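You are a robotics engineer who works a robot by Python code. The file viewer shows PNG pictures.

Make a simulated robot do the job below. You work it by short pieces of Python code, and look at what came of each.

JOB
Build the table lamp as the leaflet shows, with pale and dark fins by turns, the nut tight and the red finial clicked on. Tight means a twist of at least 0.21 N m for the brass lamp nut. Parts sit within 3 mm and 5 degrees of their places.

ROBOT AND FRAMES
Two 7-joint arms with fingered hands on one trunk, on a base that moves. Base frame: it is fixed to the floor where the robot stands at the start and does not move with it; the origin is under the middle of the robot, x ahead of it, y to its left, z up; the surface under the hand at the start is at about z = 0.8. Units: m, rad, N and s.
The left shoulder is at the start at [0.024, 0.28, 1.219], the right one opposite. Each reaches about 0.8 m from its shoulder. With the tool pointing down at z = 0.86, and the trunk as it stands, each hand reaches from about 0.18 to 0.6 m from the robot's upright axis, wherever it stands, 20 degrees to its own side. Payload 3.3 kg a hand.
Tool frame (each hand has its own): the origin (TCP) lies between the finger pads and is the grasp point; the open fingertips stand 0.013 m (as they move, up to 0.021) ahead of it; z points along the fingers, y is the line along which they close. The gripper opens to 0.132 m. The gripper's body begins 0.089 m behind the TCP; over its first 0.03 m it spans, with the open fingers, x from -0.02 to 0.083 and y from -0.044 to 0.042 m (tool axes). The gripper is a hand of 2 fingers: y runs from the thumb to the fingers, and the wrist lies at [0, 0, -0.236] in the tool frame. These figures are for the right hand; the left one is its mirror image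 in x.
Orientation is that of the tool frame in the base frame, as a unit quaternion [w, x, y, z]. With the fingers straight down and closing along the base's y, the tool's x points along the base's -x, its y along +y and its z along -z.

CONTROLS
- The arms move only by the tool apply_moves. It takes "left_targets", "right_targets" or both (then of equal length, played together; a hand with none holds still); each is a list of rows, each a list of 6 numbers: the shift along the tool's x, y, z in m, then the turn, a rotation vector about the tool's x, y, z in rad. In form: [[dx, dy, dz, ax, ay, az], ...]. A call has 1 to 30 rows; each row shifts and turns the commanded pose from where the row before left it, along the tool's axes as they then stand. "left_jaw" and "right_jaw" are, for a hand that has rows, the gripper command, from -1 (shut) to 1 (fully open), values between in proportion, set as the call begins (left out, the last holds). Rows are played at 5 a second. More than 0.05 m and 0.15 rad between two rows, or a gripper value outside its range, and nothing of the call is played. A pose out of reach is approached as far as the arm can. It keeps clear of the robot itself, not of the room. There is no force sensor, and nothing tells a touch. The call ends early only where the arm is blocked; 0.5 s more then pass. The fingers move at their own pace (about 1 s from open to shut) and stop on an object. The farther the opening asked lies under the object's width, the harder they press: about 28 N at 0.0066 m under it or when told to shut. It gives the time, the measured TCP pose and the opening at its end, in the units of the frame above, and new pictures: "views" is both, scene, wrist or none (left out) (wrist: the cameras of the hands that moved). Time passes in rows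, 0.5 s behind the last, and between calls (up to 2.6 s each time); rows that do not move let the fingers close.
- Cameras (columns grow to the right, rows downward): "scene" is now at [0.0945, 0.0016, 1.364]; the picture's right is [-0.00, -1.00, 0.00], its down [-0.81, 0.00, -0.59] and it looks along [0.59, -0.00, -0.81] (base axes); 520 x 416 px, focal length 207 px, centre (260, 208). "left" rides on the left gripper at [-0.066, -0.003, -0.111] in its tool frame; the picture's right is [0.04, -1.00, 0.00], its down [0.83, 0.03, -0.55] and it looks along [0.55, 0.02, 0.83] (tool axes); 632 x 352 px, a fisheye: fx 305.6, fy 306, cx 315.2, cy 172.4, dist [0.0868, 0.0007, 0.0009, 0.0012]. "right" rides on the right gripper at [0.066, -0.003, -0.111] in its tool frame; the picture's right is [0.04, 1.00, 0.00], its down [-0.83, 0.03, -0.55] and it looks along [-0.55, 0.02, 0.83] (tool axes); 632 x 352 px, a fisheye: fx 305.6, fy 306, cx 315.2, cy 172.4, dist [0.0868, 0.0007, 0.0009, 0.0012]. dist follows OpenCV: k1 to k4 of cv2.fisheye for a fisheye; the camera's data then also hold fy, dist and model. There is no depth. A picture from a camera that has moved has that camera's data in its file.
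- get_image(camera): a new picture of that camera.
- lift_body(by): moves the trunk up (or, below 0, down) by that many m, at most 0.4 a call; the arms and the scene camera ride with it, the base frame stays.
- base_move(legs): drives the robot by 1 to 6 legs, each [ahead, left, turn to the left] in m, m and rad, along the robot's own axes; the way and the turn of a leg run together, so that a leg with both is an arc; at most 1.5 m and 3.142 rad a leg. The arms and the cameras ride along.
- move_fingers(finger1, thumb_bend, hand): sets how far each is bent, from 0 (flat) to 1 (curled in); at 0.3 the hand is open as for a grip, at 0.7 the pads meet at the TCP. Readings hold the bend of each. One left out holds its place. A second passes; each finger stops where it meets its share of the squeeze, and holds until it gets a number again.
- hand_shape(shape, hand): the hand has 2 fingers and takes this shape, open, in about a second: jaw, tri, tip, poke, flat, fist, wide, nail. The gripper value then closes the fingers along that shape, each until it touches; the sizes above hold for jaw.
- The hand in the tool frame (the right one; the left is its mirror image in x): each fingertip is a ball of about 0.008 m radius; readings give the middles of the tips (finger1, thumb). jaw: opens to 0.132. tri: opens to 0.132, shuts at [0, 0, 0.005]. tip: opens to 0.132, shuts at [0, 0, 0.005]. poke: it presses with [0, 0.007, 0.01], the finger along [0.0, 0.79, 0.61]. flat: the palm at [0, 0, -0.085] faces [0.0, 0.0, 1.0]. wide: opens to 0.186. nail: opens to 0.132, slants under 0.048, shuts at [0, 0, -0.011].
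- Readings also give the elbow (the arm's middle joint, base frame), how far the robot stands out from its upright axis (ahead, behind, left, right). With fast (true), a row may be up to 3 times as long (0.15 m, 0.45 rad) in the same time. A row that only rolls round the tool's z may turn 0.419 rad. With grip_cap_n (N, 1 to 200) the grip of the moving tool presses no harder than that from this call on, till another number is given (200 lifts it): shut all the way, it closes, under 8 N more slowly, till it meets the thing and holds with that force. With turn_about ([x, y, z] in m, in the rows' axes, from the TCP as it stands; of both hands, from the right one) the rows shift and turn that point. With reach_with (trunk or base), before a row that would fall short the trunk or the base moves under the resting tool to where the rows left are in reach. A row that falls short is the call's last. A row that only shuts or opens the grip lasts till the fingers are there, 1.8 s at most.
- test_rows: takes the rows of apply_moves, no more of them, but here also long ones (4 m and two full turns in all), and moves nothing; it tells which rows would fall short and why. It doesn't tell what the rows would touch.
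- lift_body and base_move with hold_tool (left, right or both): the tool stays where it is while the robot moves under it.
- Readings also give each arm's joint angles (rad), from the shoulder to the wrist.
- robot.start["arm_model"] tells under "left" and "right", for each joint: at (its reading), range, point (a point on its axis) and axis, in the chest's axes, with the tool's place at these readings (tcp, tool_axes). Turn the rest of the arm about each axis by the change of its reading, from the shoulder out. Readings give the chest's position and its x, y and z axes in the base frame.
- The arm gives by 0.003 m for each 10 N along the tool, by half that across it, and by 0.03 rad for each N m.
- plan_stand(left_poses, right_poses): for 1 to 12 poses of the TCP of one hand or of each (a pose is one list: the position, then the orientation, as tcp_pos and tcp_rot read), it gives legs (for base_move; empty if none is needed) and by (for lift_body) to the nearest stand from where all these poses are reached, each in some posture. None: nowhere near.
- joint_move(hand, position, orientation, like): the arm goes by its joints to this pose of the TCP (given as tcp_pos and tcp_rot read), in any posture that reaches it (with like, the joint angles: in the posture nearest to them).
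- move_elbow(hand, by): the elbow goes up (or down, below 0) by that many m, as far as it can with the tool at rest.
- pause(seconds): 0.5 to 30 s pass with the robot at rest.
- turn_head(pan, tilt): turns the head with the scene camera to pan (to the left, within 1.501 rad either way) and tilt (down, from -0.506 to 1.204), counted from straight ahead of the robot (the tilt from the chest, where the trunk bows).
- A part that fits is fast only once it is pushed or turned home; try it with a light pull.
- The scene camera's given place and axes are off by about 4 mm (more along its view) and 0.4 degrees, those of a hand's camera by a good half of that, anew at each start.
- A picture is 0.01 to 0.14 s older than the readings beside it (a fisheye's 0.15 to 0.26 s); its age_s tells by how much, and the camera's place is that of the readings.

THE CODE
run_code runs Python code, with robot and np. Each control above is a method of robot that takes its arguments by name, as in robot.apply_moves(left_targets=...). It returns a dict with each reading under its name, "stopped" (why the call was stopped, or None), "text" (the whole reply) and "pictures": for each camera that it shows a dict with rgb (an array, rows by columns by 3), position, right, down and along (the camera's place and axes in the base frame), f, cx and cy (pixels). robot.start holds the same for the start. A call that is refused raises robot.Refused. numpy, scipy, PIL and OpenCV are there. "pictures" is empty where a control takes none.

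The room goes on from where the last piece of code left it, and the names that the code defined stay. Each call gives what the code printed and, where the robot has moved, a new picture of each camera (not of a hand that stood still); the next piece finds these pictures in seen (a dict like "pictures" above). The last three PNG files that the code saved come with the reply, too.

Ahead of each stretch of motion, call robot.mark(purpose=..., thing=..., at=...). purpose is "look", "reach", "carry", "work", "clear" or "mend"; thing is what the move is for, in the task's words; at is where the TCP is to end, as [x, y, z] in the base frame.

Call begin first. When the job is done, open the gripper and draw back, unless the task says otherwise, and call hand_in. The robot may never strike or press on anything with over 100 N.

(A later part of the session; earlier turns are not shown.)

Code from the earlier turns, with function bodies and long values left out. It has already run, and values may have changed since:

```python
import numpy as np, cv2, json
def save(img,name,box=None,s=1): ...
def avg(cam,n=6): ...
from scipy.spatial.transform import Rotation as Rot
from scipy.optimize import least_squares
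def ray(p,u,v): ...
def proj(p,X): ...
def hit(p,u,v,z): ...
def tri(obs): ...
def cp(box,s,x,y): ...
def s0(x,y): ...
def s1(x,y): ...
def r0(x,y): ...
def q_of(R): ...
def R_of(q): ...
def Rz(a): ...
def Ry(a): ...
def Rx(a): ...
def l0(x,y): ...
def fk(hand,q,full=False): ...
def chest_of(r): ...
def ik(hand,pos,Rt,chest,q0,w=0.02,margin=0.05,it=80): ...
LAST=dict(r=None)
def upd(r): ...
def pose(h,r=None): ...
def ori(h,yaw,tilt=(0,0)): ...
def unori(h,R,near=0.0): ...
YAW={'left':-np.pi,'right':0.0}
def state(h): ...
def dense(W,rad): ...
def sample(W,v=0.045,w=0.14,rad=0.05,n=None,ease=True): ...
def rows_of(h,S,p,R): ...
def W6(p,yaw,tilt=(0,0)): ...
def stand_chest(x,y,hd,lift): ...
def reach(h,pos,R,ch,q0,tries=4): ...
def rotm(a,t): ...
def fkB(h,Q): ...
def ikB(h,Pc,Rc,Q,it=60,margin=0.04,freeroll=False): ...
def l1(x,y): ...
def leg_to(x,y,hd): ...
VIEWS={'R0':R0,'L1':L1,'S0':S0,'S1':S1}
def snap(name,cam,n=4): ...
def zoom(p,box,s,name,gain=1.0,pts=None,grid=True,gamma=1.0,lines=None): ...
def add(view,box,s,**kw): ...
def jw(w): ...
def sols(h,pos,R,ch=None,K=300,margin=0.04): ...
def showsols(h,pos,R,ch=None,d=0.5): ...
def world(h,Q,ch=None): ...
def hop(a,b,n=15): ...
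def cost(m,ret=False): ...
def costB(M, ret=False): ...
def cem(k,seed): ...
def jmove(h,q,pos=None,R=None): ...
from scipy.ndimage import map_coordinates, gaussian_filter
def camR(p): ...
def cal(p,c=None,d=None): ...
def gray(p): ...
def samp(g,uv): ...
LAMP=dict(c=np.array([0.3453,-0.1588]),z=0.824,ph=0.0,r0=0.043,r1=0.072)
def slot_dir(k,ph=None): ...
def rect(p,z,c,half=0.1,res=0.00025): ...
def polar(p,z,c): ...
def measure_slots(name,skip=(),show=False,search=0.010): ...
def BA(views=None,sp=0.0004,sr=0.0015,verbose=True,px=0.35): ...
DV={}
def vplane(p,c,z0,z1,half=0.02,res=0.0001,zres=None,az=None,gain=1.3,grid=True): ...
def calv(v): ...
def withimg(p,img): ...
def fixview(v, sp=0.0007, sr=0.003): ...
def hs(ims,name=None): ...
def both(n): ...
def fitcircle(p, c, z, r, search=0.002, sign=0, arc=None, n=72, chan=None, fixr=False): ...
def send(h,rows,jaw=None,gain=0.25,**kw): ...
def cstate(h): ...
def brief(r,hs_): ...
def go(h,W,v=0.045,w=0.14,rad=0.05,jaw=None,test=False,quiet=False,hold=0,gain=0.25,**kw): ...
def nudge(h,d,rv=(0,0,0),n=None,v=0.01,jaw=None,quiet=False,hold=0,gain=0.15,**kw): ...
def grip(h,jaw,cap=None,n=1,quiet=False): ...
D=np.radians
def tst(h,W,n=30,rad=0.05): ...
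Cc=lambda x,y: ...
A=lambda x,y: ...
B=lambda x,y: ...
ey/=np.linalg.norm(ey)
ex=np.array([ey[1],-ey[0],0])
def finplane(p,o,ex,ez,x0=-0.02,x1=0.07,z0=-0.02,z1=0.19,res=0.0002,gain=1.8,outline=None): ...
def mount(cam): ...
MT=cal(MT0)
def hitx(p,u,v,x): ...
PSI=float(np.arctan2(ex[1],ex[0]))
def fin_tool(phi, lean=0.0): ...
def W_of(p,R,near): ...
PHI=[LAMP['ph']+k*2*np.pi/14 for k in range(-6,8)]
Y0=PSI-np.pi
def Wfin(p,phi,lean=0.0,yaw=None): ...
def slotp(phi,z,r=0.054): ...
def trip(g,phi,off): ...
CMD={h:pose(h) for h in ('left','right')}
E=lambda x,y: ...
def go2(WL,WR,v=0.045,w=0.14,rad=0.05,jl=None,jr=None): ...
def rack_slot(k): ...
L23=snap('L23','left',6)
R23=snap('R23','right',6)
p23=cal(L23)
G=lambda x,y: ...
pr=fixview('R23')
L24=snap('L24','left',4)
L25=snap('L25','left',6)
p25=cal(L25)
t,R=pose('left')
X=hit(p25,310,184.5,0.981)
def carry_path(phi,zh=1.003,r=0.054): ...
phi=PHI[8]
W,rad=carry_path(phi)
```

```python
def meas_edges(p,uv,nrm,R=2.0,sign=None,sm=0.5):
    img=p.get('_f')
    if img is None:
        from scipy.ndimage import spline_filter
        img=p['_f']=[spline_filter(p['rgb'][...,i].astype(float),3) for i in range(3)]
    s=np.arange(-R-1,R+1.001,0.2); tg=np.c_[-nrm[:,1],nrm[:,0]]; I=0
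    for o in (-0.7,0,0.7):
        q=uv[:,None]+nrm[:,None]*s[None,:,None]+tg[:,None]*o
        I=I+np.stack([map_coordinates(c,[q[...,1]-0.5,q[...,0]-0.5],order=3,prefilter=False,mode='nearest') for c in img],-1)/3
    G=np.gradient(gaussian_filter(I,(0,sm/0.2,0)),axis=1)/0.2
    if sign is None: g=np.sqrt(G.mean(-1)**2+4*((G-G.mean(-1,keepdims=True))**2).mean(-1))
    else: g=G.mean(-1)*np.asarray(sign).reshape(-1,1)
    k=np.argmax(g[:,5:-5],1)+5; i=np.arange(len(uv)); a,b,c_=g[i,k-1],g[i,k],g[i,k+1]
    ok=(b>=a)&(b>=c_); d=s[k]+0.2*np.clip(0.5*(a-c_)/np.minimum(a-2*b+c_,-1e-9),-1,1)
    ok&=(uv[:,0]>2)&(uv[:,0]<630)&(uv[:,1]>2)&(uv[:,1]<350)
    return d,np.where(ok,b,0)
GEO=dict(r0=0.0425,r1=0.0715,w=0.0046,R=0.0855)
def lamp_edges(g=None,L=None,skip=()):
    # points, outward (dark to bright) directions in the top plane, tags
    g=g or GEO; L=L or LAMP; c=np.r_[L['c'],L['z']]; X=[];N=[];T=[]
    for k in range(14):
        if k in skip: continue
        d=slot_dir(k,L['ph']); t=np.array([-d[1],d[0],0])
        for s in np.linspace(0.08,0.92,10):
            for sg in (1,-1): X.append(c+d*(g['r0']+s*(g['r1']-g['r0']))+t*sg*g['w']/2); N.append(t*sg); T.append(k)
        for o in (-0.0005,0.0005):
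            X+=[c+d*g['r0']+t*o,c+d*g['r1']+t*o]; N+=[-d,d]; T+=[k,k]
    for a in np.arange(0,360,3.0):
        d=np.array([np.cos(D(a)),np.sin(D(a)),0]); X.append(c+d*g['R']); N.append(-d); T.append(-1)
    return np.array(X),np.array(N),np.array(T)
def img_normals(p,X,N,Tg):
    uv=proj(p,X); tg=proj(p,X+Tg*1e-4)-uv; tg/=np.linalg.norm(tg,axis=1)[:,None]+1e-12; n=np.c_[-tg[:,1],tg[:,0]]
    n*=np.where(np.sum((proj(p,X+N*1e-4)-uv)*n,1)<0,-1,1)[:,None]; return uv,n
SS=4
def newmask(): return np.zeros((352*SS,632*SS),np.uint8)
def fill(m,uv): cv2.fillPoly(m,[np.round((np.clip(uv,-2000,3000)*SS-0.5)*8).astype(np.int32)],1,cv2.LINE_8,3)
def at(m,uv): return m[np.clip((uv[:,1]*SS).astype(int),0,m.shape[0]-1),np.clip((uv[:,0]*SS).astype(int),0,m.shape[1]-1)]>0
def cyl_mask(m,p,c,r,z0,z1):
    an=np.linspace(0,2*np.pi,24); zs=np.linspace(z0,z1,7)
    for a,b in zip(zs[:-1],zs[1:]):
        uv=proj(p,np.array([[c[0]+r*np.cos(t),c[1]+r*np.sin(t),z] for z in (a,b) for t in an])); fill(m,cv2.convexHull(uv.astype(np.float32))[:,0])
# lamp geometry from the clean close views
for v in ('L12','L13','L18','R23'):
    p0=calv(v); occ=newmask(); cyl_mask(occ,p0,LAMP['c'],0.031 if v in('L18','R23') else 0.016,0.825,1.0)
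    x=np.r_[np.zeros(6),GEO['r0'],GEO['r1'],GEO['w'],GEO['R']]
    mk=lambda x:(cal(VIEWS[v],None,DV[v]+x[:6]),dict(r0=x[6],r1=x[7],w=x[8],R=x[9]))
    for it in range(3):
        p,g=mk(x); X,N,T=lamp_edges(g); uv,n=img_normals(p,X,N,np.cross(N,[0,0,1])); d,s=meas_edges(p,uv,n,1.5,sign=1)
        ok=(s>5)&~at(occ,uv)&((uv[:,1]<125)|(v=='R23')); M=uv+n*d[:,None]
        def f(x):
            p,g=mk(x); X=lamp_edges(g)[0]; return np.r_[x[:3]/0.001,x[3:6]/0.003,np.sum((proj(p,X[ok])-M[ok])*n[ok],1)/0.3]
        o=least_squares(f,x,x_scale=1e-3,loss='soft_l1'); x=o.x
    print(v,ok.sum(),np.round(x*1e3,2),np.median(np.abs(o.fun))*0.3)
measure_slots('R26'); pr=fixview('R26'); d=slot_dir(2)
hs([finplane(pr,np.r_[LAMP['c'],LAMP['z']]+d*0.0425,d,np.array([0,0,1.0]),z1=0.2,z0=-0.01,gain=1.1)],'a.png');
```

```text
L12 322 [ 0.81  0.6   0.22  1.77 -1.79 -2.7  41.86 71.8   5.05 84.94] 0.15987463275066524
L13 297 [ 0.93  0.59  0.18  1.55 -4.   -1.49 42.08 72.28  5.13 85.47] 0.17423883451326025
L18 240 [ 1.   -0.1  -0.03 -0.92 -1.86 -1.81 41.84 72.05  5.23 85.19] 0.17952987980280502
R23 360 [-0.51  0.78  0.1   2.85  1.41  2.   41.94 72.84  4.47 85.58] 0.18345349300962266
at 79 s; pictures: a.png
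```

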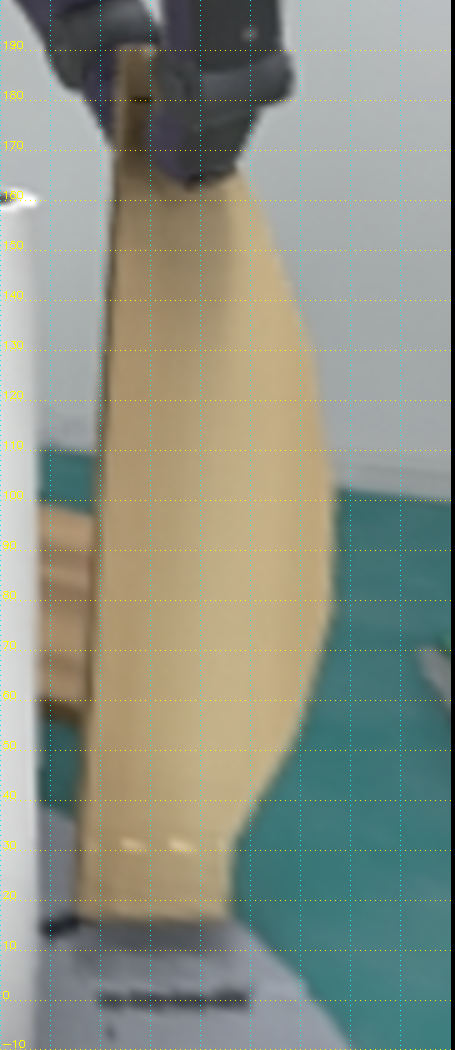

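```python
GEO=dict(r0=0.042,r1=0.072,w=0.005,R=0.085)
LAMP.update(r0=0.042,r1=0.072)
SH=np.array([0.029,0.0415,0.047,0.046,0.041,0.031,0.017,0.0115,0.175,0.004])
def profile(sh):
    H=sh[8]; zs=np.linspace(0.015,H-0.010,7)
    return np.array([(0,0),(sh[0],0)]+[(sh[i],zs[i]) for i in range(7)]+[(sh[7],H-0.010),(sh[7],H-0.003),(sh[7]-0.003,H),(0,H)])
NSEG=[14,5,8,8,8,8,8,8,0,0,0,3,24]
def fin_pts(sh):
    Pf=profile(sh); X=[];N=[];T=[];tag=[]
    for i,n in enumerate(NSEG):
        a,b=Pf[i],Pf[(i+1)%len(Pf)]; t=(b-a)/np.linalg.norm(b-a)
        for s in (np.arange(n)+0.5)/max(n,1):
            for sg in (1,-1):
                q=a+(b-a)*s; X.append([q[0],sg*sh[9]/2,q[1]]); T.append([t[0],0,t[1]]); N.append([t[1],sg,-t[0]]); tag.append((i,sg))
    for i in (3,4,5,12):   # edges across the thickness
        for y in (-0.0008,0.0008):
            q=Pf[i]; X.append([q[0],y,q[1]]); T.append([0,1,0]); N.append([1,0,0] if i!=12 else [-1,0,0.3]); tag.append((100+i,0))
    return np.array(X),np.array(N),np.array(T),np.array(tag)
def fin_mask(m,p,o,R,sh=None,grow=0.0):
    sh=SH if sh is None else sh; Pf=profile(sh); Q=np.vstack([a+(b-a)*np.linspace(0,1,4,endpoint=False)[:,None] for a,b in zip(Pf,np.roll(Pf,-1,0))])
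    U=[proj(p,o+np.c_[Q[:,0],np.full(len(Q),sg*(sh[9]/2+grow)),Q[:,1]]@R.T) for sg in (1,-1)]
    for u in U: fill(m,u)
    for i in range(len(Q)): j=(i+1)%len(Q); fill(m,np.array([U[0][i],U[0][j],U[1][j],U[1][i]]))
def slot_frame(phi):
    er=np.array([np.cos(phi),np.sin(phi),0]); Rs=np.c_[er,[-er[1],er[0],0],[0,0,1]]
    return np.r_[LAMP['c'],LAMP['z']]+er*GEO['r0'],Rs
def finpose(phi,y):   # y: shift of the foot's middle (radial, tangential, up), rotation vector, in the slot's axes
    o,Rs=slot_frame(phi); Rf=Rot.from_rotvec(y[3:6]).as_matrix()
    return o+Rs@(np.array([0.015,0,0])+y[:3]-Rf@np.array([0.0145,0,0])),Rs@Rf
def hand_mask(m,p,t,R,half=0.0085,grow=0.003):
    # capsules along both fingers and the palm
    for sg in (1,-1):
        J=np.array([[0,sg*half,0.005],[0,sg*(half*0.9+0.0145),-0.017],[0,sg*(half*0.4+0.037),-0.045],[0,sg*0.033,-0.085]]); rad=[0.009,0.0135,0.0145,0.0145]
        for i in range(3):
            for s in np.linspace(0,1,7):
                X=t+R@(J[i]+(J[i+1]-J[i])*s); r=rad[i]+(rad[i+1]-rad[i])*s+grow; d=np.linalg.norm(X-p['position']); uv=proj(p,X)[0]
                cv2.circle(m,(int(uv[0]*SS),int(uv[1]*SS)),int(306*r/d*SS*1.03),1,-1)
FINS={}   # slot index -> fitted pose parameters of fins that stand in the lamp
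def fit_fin(vL,vR,phi,y0=None,shape=False,draw=True,useR=True,Rs0=(5,3,2,1.5,1.2),held=True,verbose=True):
    global SH
    t,Rt=VIEWS[vL]['tcp']; o,Rs=slot_frame(phi); views=[vL]+([vR] if vR else [])
    if y0 is None:
        fo=t+Rt@HAND[0]; Rf=Rt@HAND[1]; y0=np.r_[Rs.T@(fo+Rf@[0.0145,0,0]-o)-[0.015,0,0],Rot.from_matrix(Rs.T@Rf).as_rotvec()]
    x=np.r_[y0,DV.get(vL,np.zeros(6)),DV.get(vR,DVR) if vR else np.zeros(6),SH]; sh0=SH.copy()
    XL,NL,TL=lamp_edges(); k0=int(round((phi-LAMP['ph'])/(2*np.pi/14)))%14
    cams=lambda x:[cal(VIEWS[v],None,x[6+6*i:12+6*i]) for i,v in enumerate(views)]
    for Rr in Rs0:
        fo,Rf=finpose(phi,x[:6]); sh=x[18:]; Xf,Nf,Tf,tag=fin_pts(sh); Xw=fo+Xf@Rf.T; obs=[]
        for i,p in enumerate(cams(x)):
            own=newmask(); fin_mask(own,p,fo,Rf,sh); hm=newmask(); hand_mask(hm,p,t,Rt,grow=0.001 if i==0 else 0.004)
            if i==1: hand_mask(hm,p,*VIEWS[vR]['tcp'],half=0.074)
            tube=newmask(); cyl_mask(tube,p,LAMP['c'],0.030,0.825,0.987)
            occ=own|hm|tube; front=hm.copy(); cp_=p['position']; dist=np.linalg.norm((fo+Rf@[0.02,0,0]-cp_)[:2])
            if i==1 and np.linalg.norm(LAMP['c']-cp_[:2])<dist: front|=tube
            for k,yk in FINS.items():
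                if k==k0: continue
                ok_,Rk=finpose(LAMP['ph']+k*2*np.pi/14,yk); m=newmask(); fin_mask(m,p,ok_,Rk,grow=0.0)
                m2=newmask()
                for ln in (-0.055,0,0.055): fin_mask(m2,p,*finpose(LAMP['ph']+k*2*np.pi/14,np.r_[0,0,-0.015,ln,0,0]),grow=0.002)
                occ|=m2
                if i==1 and np.linalg.norm((ok_+Rk@[0.02,0,0]-cp_)[:2])<dist: front|=m2
            occ=cv2.dilate(occ,np.ones((4*SS,4*SS),np.uint8))
            uv,n=img_normals(p,XL,NL,np.cross(NL,[0,0,1])); d,s=meas_edges(p,uv,n,min(Rr,3),sign=1)
            ok=(s>3)&~at(occ,uv)&~np.isin(TL,[k for k in FINS]); ML=(XL[ok],uv[ok]+n[ok]*d[ok,None],n[ok])
            uv,n=img_normals(p,Xw,Nf@Rf.T,Tf@Rf.T); ins,outs=at(own,uv-n*0.8),at(own,uv+n*0.8); n=np.where((outs&~ins)[:,None],-n,n)
            sil=at(own,uv-n*0.8)&~at(own,uv+n*0.45)&~at(own,uv+n*1.5); vis=~at(front,uv)
            if i==0: vis=(uv[:,1]<131)|(tag[:,0]==112)|((tag[:,0]==11)&(uv[:,1]>168))
            if i==0: sil|=(tag[:,0]==11)
            d,s=meas_edges(p,uv,n,Rr); ok=sil&vis&(s>1.5)&(Xw[:,2]>LAMP['z']+0.0005)
            if i==1 and not useR: ok&=False
            obs.append((ML,(ok,uv[ok]+n[ok]*d[ok,None],n[ok],np.clip(s[ok]/6,0.3,1))))
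        def f(xx,det=False):
            x_=np.r_[xx,sh0] if not shape else xx
            fo,Rf=finpose(phi,x_[:6]); Xw=fo+(fin_pts(x_[18:])[0] if shape else Xf)@Rf.T
            res=[(x_[:3]-y0[:3])/0.01,(x_[3:6]-y0[3:6])/0.05,x_[6:9]/0.001,x_[9:12]/0.004,x_[12:15]/0.0015,x_[15:18]/0.004,(x_[18:]-sh0)/0.001]; parts=[]
            for p,(ML,MF) in zip(cams(x_),obs):
                parts+=[np.sum((proj(p,ML[0])-ML[1])*ML[2],1) if len(ML[0]) else np.zeros(0),np.sum((proj(p,Xw[MF[0]])-MF[1])*MF[2],1)*MF[3] if MF[0].any() else np.zeros(0)]
            return parts if det else np.concatenate(res+[q/0.3 for q in parts])
        oo=least_squares(f,x if shape else x[:18],x_scale=1e-3,loss='soft_l1' if Rr>2 else 'cauchy',f_scale=1.5); x=oo.x if shape else np.r_[oo.x,sh0]
    sd=np.sqrt(np.diag(np.linalg.inv(oo.jac.T@oo.jac)))
    for i,v in enumerate(views): DV[v]=x[6+6*i:12+6*i]
    if shape: SH=x[18:].copy(); print('shape',SH*1e3,'+-',sd[18:]*1e3)
    y=x[:6]; fo,Rf=finpose(phi,y); pl=cams(x)[0]; Rc=camR(pl); Rm=camR(MT); Rtool=Rc@Rm.T; tt=pl['position']-Rtool@MT['position']
    inh=(Rtool.T@(fo-tt),Rtool.T@Rf)
    if verbose:
        print('foot rad,tan,up mm',np.round(y[:3]*1e3,2),'+-',np.round(sd[:3]*1e3,2),' lean,pitch,yaw deg',np.round(np.degrees(y[3:]),2),'+-',np.round(np.degrees(sd[3:6]),2))
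        print('   n/med',[(len(q),round(float(np.median(np.abs(q))),2) if len(q) else 0) for q in f(oo.x,True)],'in hand foot',np.round((inh[0]+inh[1]@[0.0145,0,0])*1e3,1),'rot',np.round(np.degrees(Rot.from_matrix(HAND0.T@inh[1]).as_rotvec()),2))
    if draw:
        ims=[]; Pf=profile(SH); Q=np.vstack([a+(b-a)*np.linspace(0,1,4,endpoint=False)[:,None] for a,b in zip(Pf,np.roll(Pf,-1,0))]+[Pf[:1]])
        for i,(p,(ML,MF)) in enumerate(zip(cams(x),obs)):
            U=[proj(p,fo+np.c_[Q[:,0],np.full(len(Q),sg*SH[9]/2),Q[:,1]]@Rf.T) for sg in (1,-1)]
            sl=proj(p,o+np.array([[0,.0025,0],[.03,.0025,0],[.03,-.0025,0],[0,-.0025,0],[0,.0025,0]])@Rs.T)
            if i==0: box=(250,60,380,195); s=7
            else: u=int(sl[:,0].mean()); v=int(sl[:,1].mean()); box=(u-50,v-25,u+50,v+110); s=7
            ims.append(zoom(p,box,s,None,1.3,pts=np.vstack([ML[1],MF[1]]),lines=([sl]+(U if draw==2 else []))))
        hs(ims,'a.png')
    return y,inh,tt
HAND0=fin_tool(0).T@np.eye(3)
HAND=(HAND0@np.array([-0.011,0,-0.1635]),HAND0.copy()); DVR=DV['R26']
DV['L26']=np.zeros(6)
y,inh,tt=fit_fin('L26','R26',phi,y0=np.array([-0.003,-0.005,0.016,-0.035,0.04,0]),shape=True,draw=2)
```

```text
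shape [ 27.9617  41.1808  46.0511  45.2651  39.8896  30.2618  17.9773  11.4996 174.7517   4.3448] +- [0.272  0.2779 0.1789 0.1826 0.3137 0.4108 0.7757 1.     0.7121 0.1084]
foot rad,tan,up mm [ 0.04 -6.13 13.96] +- [0.23 0.13 0.18]  lean,pitch,yaw deg [-2.95  0.53 -1.2 ] +- [0.14 0.14 0.17]
   n/med [(95, 0.15), (87, 0.15), (333, 0.24), (82, 0.13)] in hand foot [ 44.9  -6.3 156.1] rot [-2.69  0.44 -1.14]
at 79 s; pictures: a.png
```

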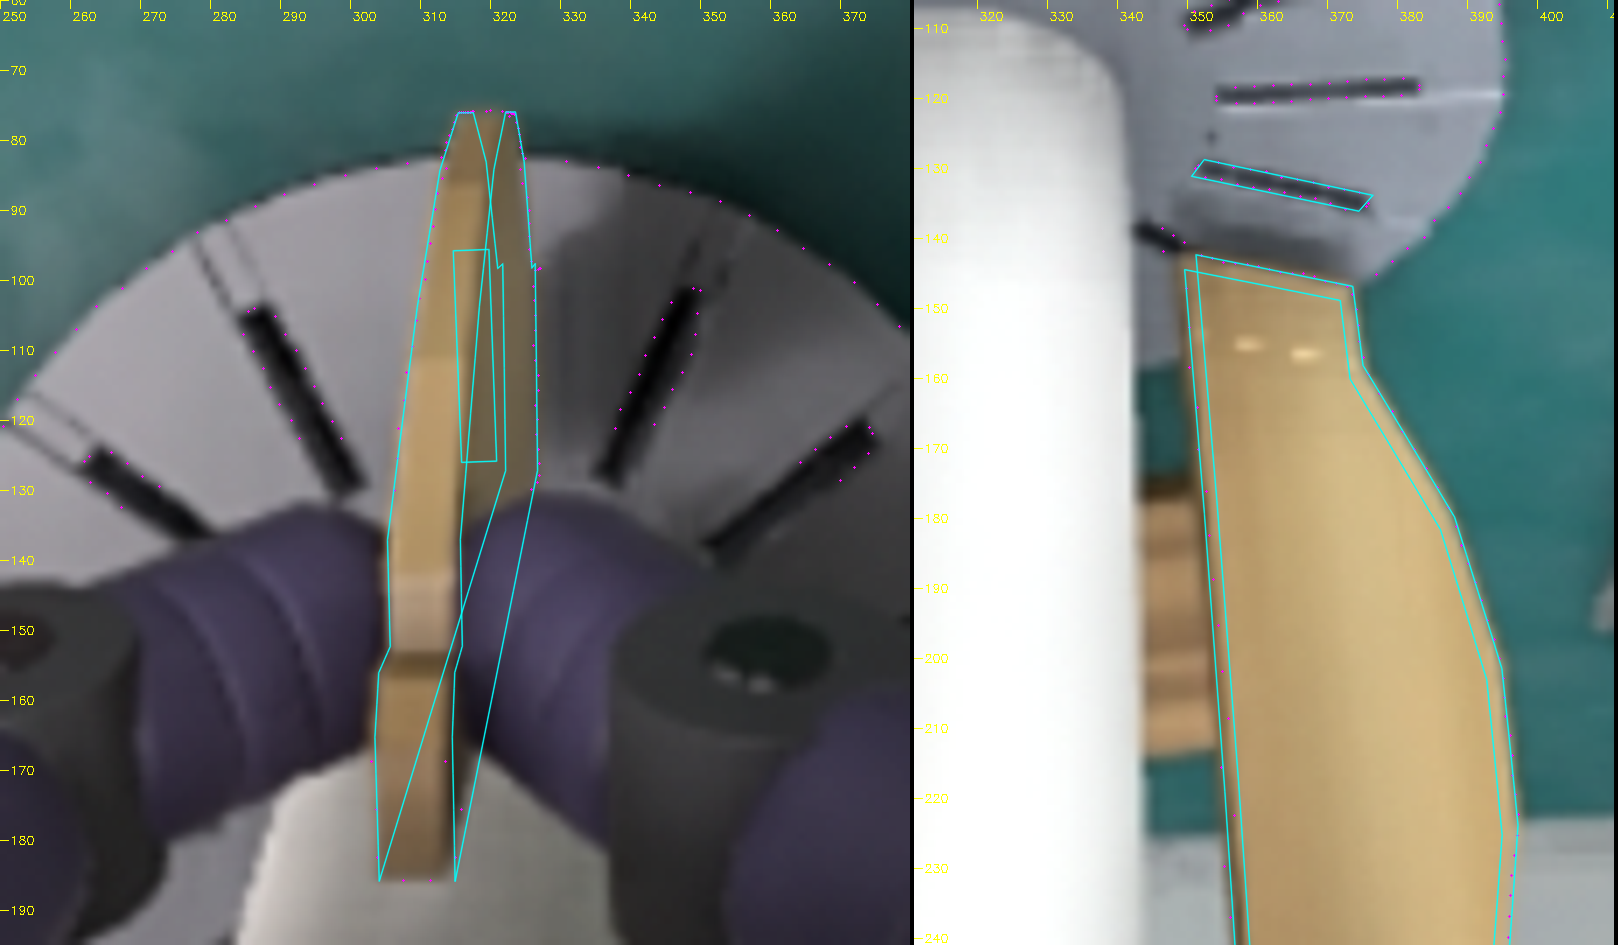

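```python
SH[0]=0.028; SH[9]=0.0042
def finpose(phi,y):
    o,Rs=slot_frame(phi); Rf=Rot.from_rotvec(y[3:6]).as_matrix()
    return o+Rs@(np.array([0.015,0,0])+y[:3]-Rf@np.array([0.014,0,0])),Rs@Rf
HAND=inh
def move_fin(phi,y,ydes,n=None,hold=1,rot=True,quiet=True,v=0.006):
    ydes=np.array(ydes,float)
    if not rot: ydes[3:]=y[3:]
    o1,R1=finpose(phi,y); o2,R2=finpose(phi,ydes); dR=R2@R1.T; t=pose('left')[0]
    d=o2+dR@(t-o1)-t; rv=Rot.from_matrix(dR).as_rotvec()
    n=n or max(1,int(np.ceil(max(np.linalg.norm(d)/v,np.linalg.norm(rv)/0.03))))
    return nudge('left',d,rv,n=n,hold=hold,quiet=quiet,gain=0.1)
CNT=[26]
def look(phi,right=True,n=5,**kw):
    global HAND
    CNT[0]+=1; vL='L%d'%CNT[0]; vR='R%d'%CNT[0] if right else None
    snap(vL,'left',n)
    if vR: snap(vR,'right',3)
    y,inh,tt=fit_fin(vL,vR,phi,**kw); LASTFIT.update(y=y,inh=inh,vL=vL,vR=vR); return y
LASTFIT={}
y[0]-=0.0005
move_fin(phi,y,[0,0,0.003,0,0,0],quiet=False)
y=look(phi)
```

```text
left t 79.7 state [ 0.3722 -0.113   0.9919 -2.0819  0.2918 -0.1085] err [-1.4 -0.2  0.  -2.4 -1.9 -7. ] w 0.0 q [1.532, -0.133, -2.353, 0.841, -1.236, 0.583, 0.209] stop None
foot rad,tan,up mm [0.23 0.26 2.97] +- [0.12 0.1  0.15]  lean,pitch,yaw deg [-0.19 -0.   -0.18] +- [0.15 0.12 0.15]
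   n/med [(103, 0.18), (85, 0.13), (314, 0.22), (81, 0.15)] in hand foot [ 44.7  -6.4 156.2] rot [-2.79  0.34 -0.86]
at 80 s; pictures: scene, left, a.png
```

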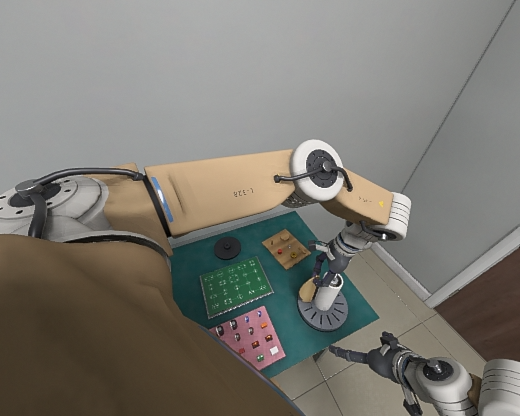

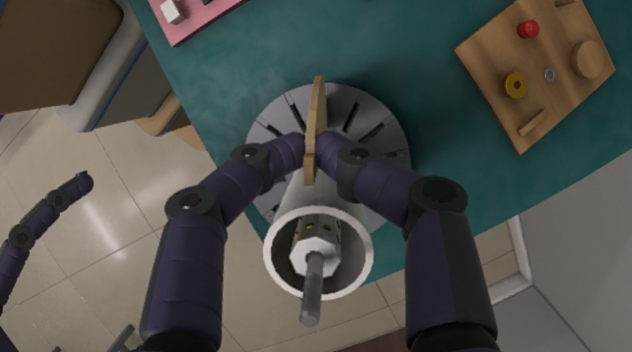

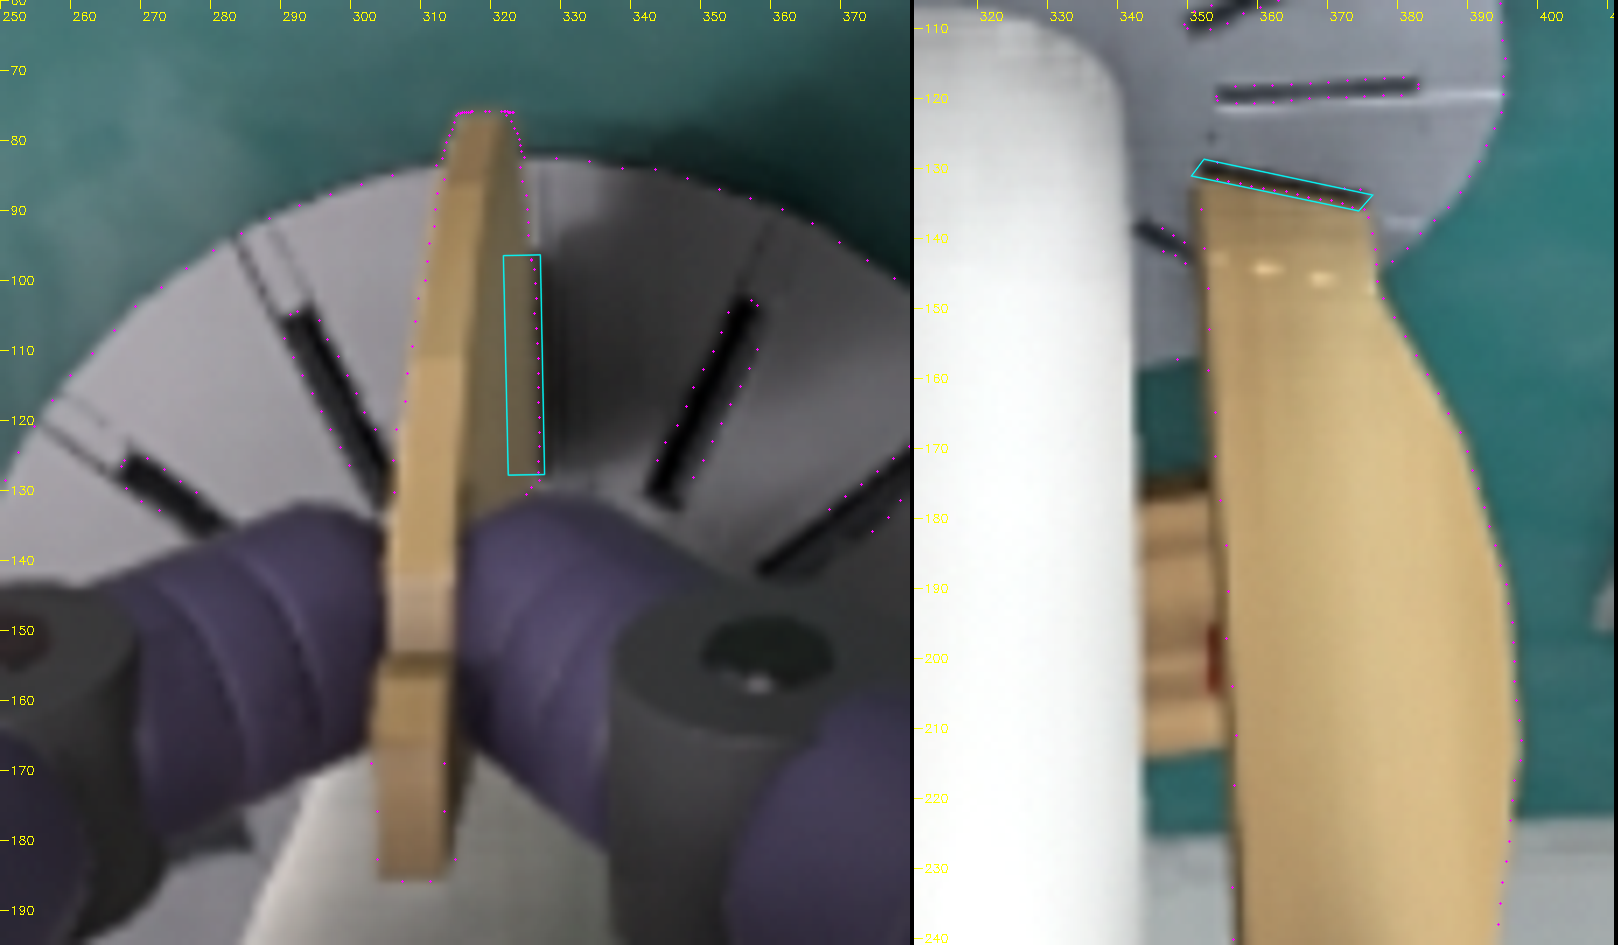

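```python
HAND=LASTFIT['inh']
move_fin(phi,y,[0,0,-0.003,0,0,0],rot=False,v=0.003,hold=0,quiet=False)
y=look(phi)
```

```text
left t 80.8 state [ 0.3728 -0.1132  0.9859 -2.083   0.288  -0.1106] err [-0.8 -0.   0.  -5.7 -3.5 -7.8] w 0.0001 q [1.517, -0.136, -2.361, 0.827, -1.227, 0.579, 0.208] stop None
foot rad,tan,up mm [ 0.94  0.39 -2.99] +- [0.12 0.15 0.25]  lean,pitch,yaw deg [ 0.11 -0.18 -0.35] +- [0.16 0.12 0.18]
   n/med [(103, 0.16), (74, 0.17), (310, 0.25), (66, 0.11)] in hand foot [ 43.9  -5.7 156.5] rot [-2.39  0.09 -1.03]
at 81 s; pictures: scene, left, a.png
```

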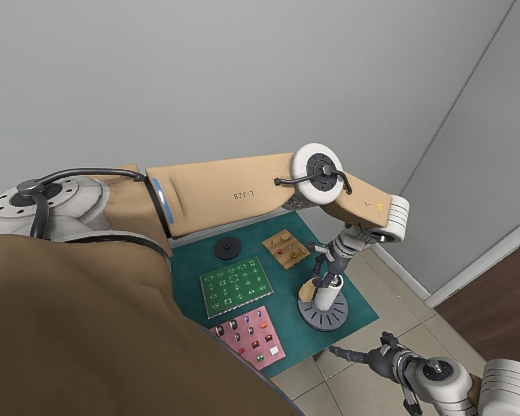

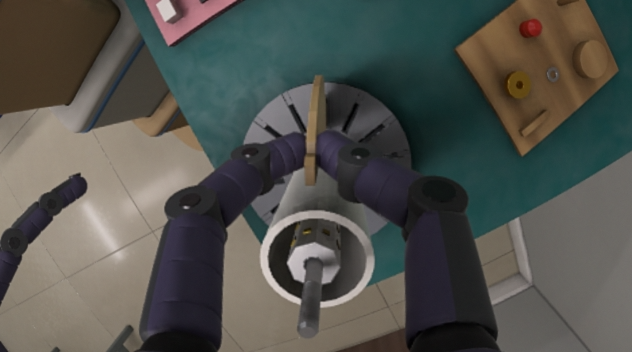

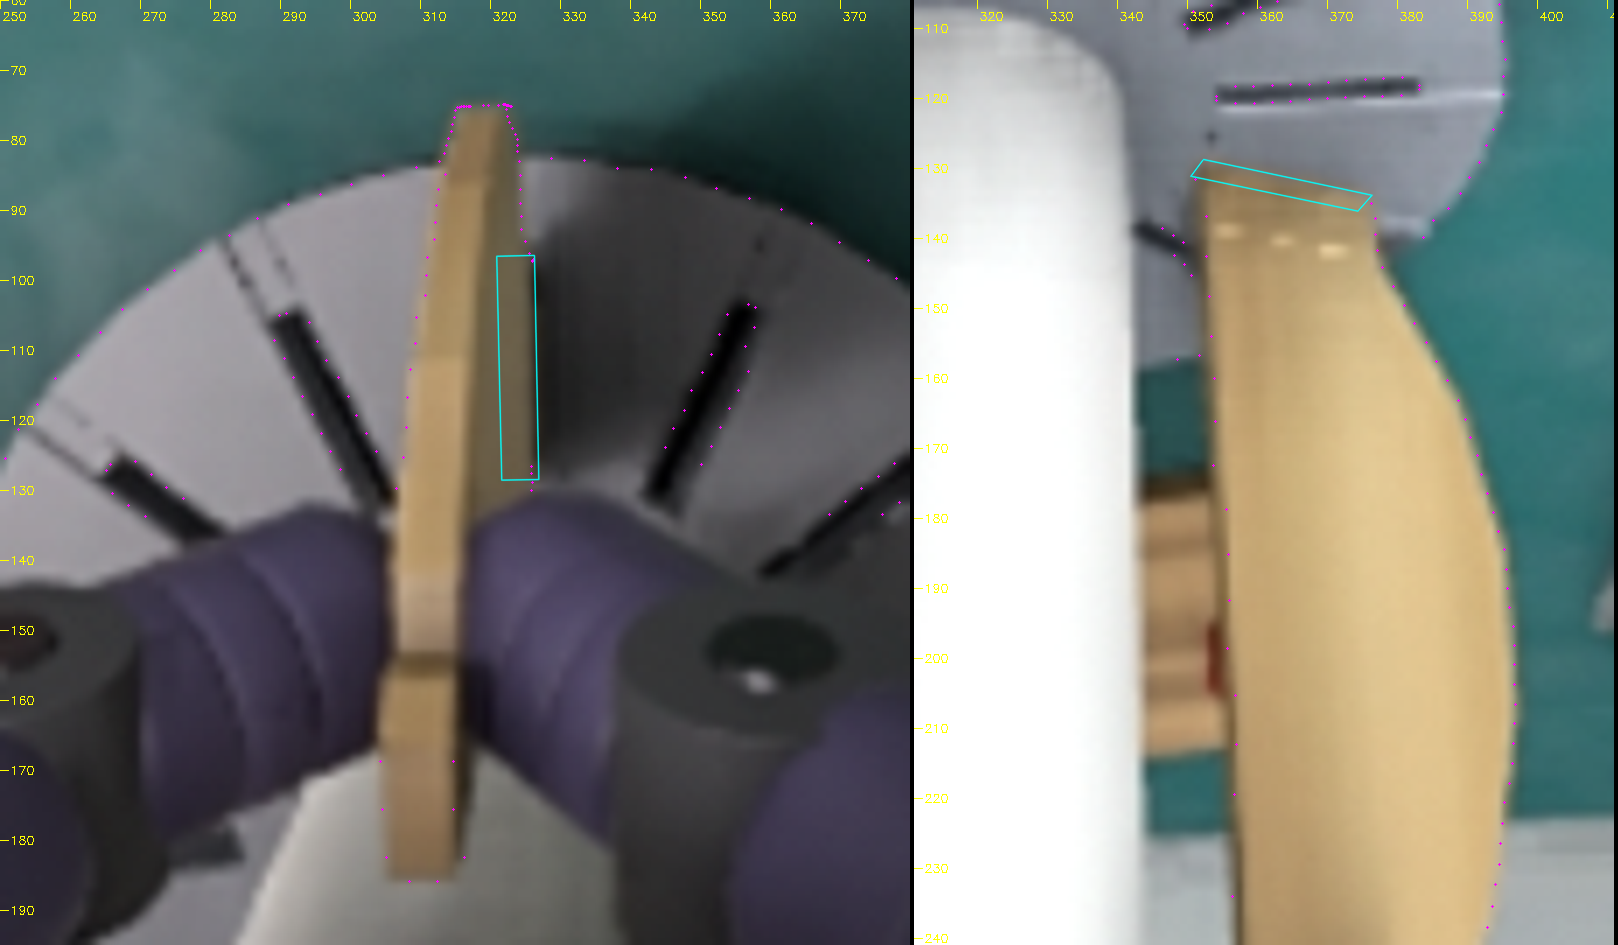

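```python
HAND=LASTFIT['inh']
move_fin(phi,y,[0.0003,0.0002,-0.016,0,0,0],rot=False,v=0.004,hold=0,quiet=False)
y=look(phi)
```

```text
left t 81.9 state [ 0.3733 -0.1125  0.9746 -2.0802  0.29   -0.1093] err [-0.   1.3  1.7 -3.5 -2.6 -4.1] w 0.0001 q [1.478, -0.164, -2.402, 0.763, -1.206, 0.606, 0.195] stop None
foot rad,tan,up mm [  0.73   0.24 -14.  ] +- [0.13 0.21 0.28]  lean,pitch,yaw deg [-0.21 -0.45 -0.29] +- [0.18 0.13 0.24]
   n/med [(91, 0.15), (68, 0.17), (298, 0.23), (62, 0.16)] in hand foot [ 43.2  -6.7 157. ] rot [-2.78 -0.26 -1.  ]
at 82 s; pictures: scene, left, a.png
```

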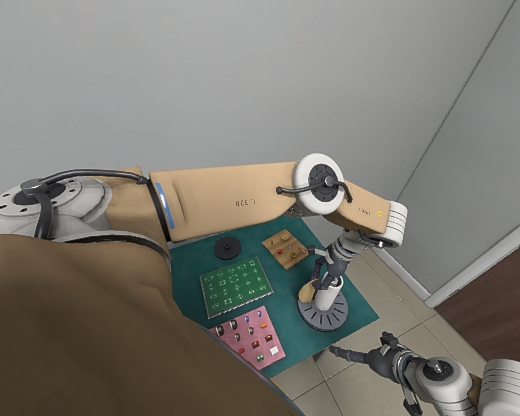

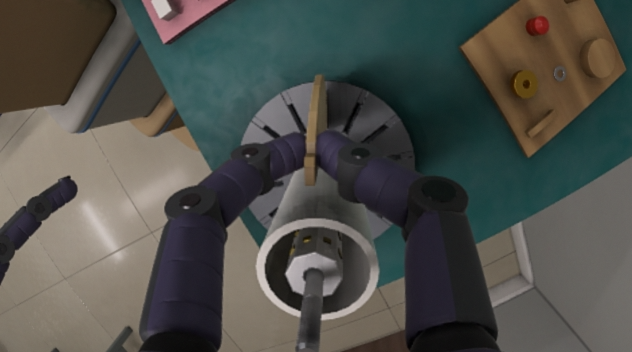

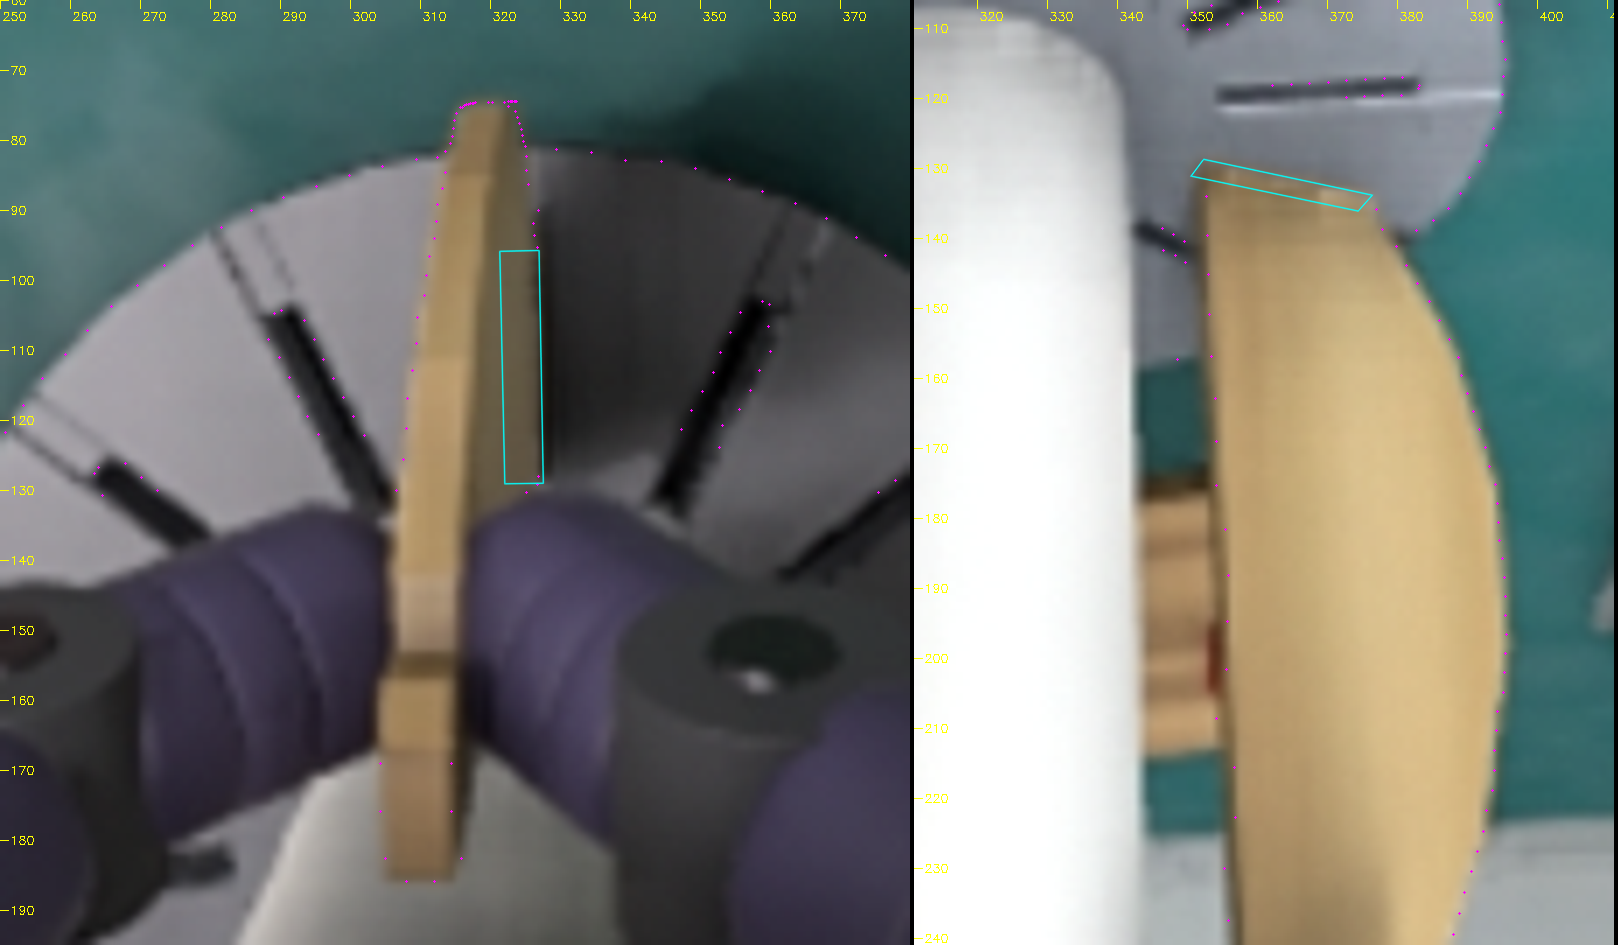

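```python
robot.mark(purpose="clear", thing="pale fin", at=[float(x) for x in slotp(phi,1.03)])
grip('left',jw(0.02))
y2=look(phi,y0=y)
```

```text
left t 83.5 state [ 0.3711 -0.1128  0.9726 -2.0802  0.2883 -0.1103] err [-2.2  0.9 -0.5 -4.9 -3.3 -3.9] w 0.0213 q [1.478, -0.164, -2.396, 0.766, -1.206, 0.599, 0.199] stop None
foot rad,tan,up mm [  0.91   0.18 -14.44] +- [0.15 0.17 0.28]  lean,pitch,yaw deg [-0.08 -0.87 -0.3 ] +- [0.16 0.12 0.18]
   n/med [(98, 0.16), (62, 0.2), (298, 0.23), (60, 0.17)] in hand foot [ 42.7  -6.7 155.7] rot [-2.47 -0.54 -0.96]
at 83 s; pictures: scene, left, a.png
```

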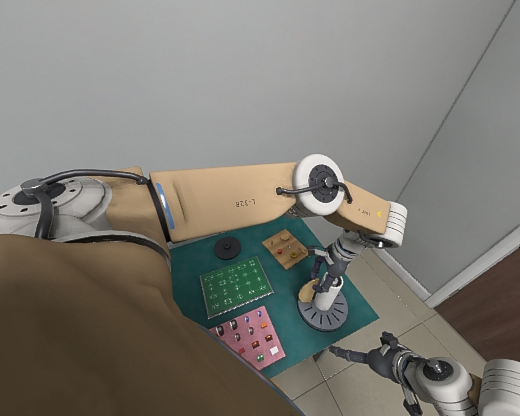

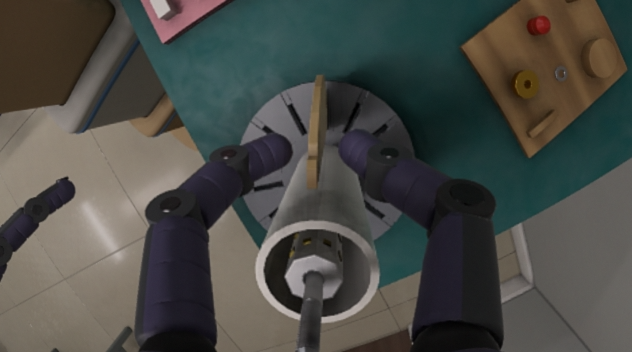

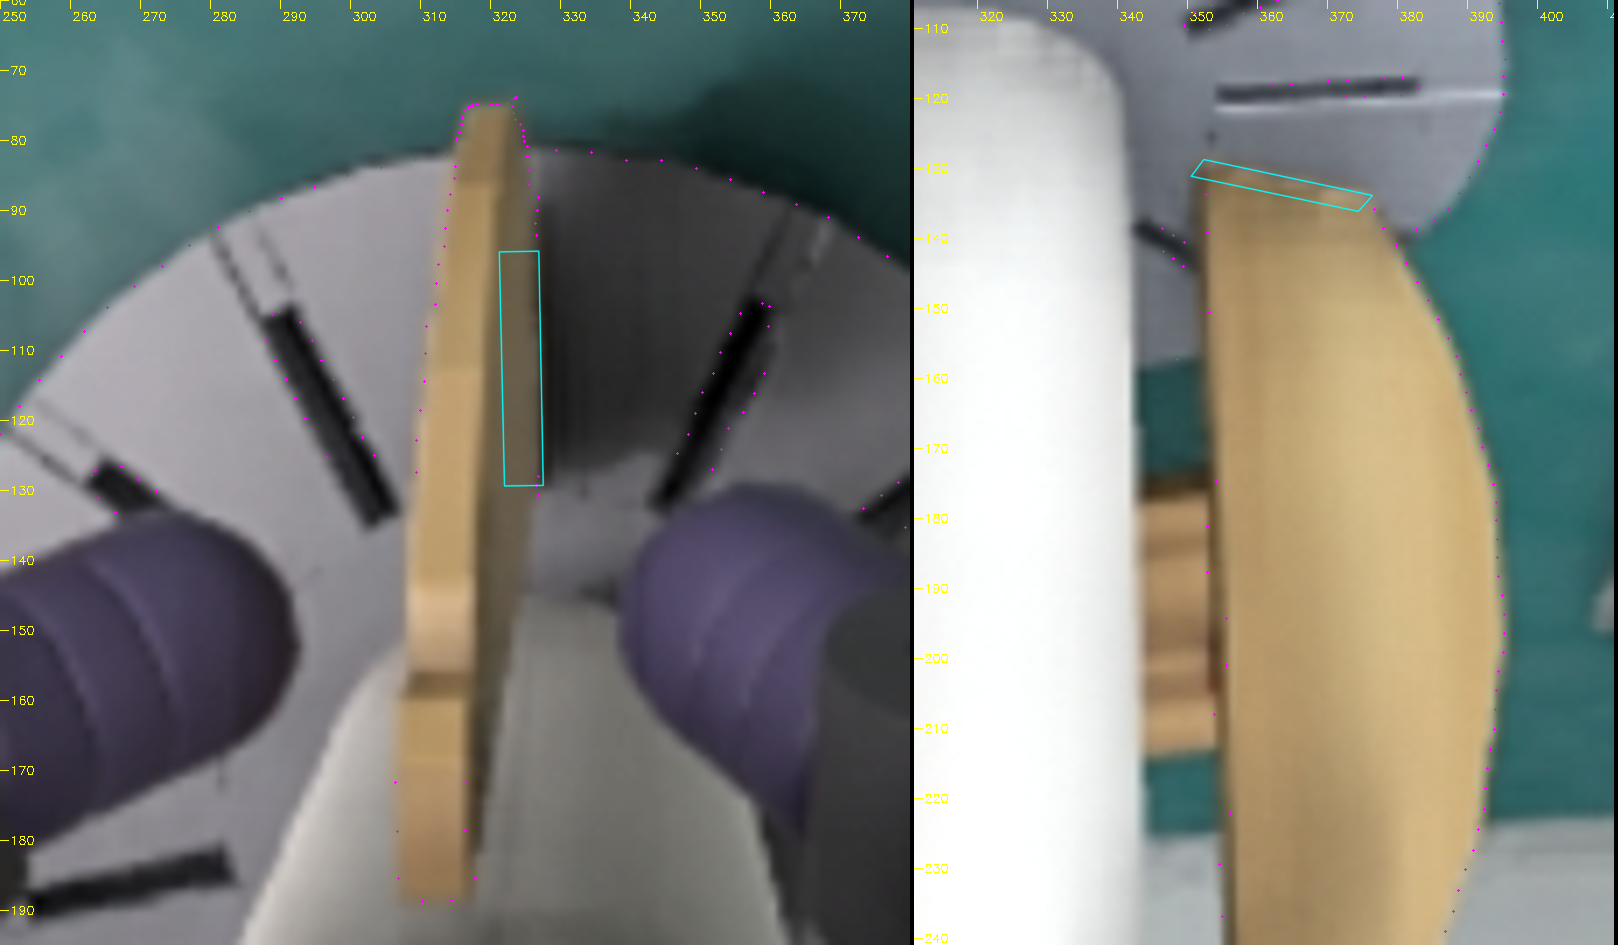

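```python
def kof(phi): return int(round((phi-LAMP['ph'])/(2*np.pi/14)))%14
FINS[kof(phi)]=y2; HANDN=(HAND[0].copy(),HAND[1].copy())
HANDN=(HAND0@np.array([-0.011,0,-0.1635]),HAND0@Rot.from_rotvec(D([-2.7,0.3,-1.0])).as_matrix())
HANDN=(np.array([0.0447,-0.0064,0.1562])-HANDN[1]@[0.0145,0,0],HANDN[1])
LEAN=dict(p2=1,p3=1,p4=1,p5=1,p6=-1,p7=-1,d1=1,d2=1,d3=1,d4=1,d5=1,d6=-1,d7=-1)
def reach_fin(k,zg=0.969,xf=0.0095,opening=0.021,test_only=False):
    s=cstate('left'); g=rack_slot(k)+ex*xf+ey*(0.0025*LEAN[k]); g[2]=zg
    up=s.copy(); up[2]=1.075
    far=(s[0]<0.36 or s[1]<-0.17)
    mid=Wfin([0.65,0.03,1.045],PSI); mid[3]=0.7*mid[3]+0.3*s[3]; mid=Wfin(mid[:3],mid[3]+np.pi)
    pre=Wfin([g[0]-0.01,0.29,1.03],PSI)
    W=[up]; rad=[0.03]
    if far or abs(s[3]-Y0)>1.2:
        m0=Wfin([0.48,-0.10,1.075],0.3*Y0+0.7*s[3]+np.pi); W.append(m0); rad.append(0.06)
    W+=[mid,pre,Wfin(g+[0,0,0.055],PSI),Wfin(g,PSI)]; rad+=[0.12,0.05,0.02]
    robot.mark(purpose="reach", thing=("pale fin" if k[0]=='p' else "dark fin"), at=[float(x) for x in g])
    if not go('left',W,rad=rad,test=True) or test_only: return False
    # the last stretch down is taken slowly
    S=sample([s]+W[:-1]+[Wfin(g+[0,0,0.03],PSI)],rad=rad,ease=True); S=np.vstack([S,[Wfin(g+[0,0,z],PSI) for z in (0.017,0.007,0.0)]])
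    rows=rows_of('left',S,*CMD['left']); nc=int(np.ceil(len(rows)/30)); kk=int(np.ceil(len(rows)/nc))
    for i in range(0,len(rows),kk):
        YAW['left']=S[min(i+kk,len(S))-1][3]; r=send('left',rows[i:i+kk],jw(opening) if (i>0 or opening<0.0215) else None,0.3 if i+kk>=len(rows) else 0)
        if r['stopped']: print(r['text']); return False
    brief(r,['left']); CNT[0]+=1; p=snap('L%d'%CNT[0],'left',3); zoom(p,(200,40,400,220),5,'b.png',1.5,gamma=0.8); return True
reach_fin('p2')
```

```text
20 rows every row is in reach
left t 88.3 state [ 0.7033  0.3977  0.9696 -3.1983 -0.0146 -0.3009] err [-1.4  2.5  0.6  2.4 -1.4  1.7] w 0.021 q [1.497, 2.346, -2.295, 1.925, -0.567, -0.391, -2.485] stop None
at 88 s; pictures: scene, left, b.png
```

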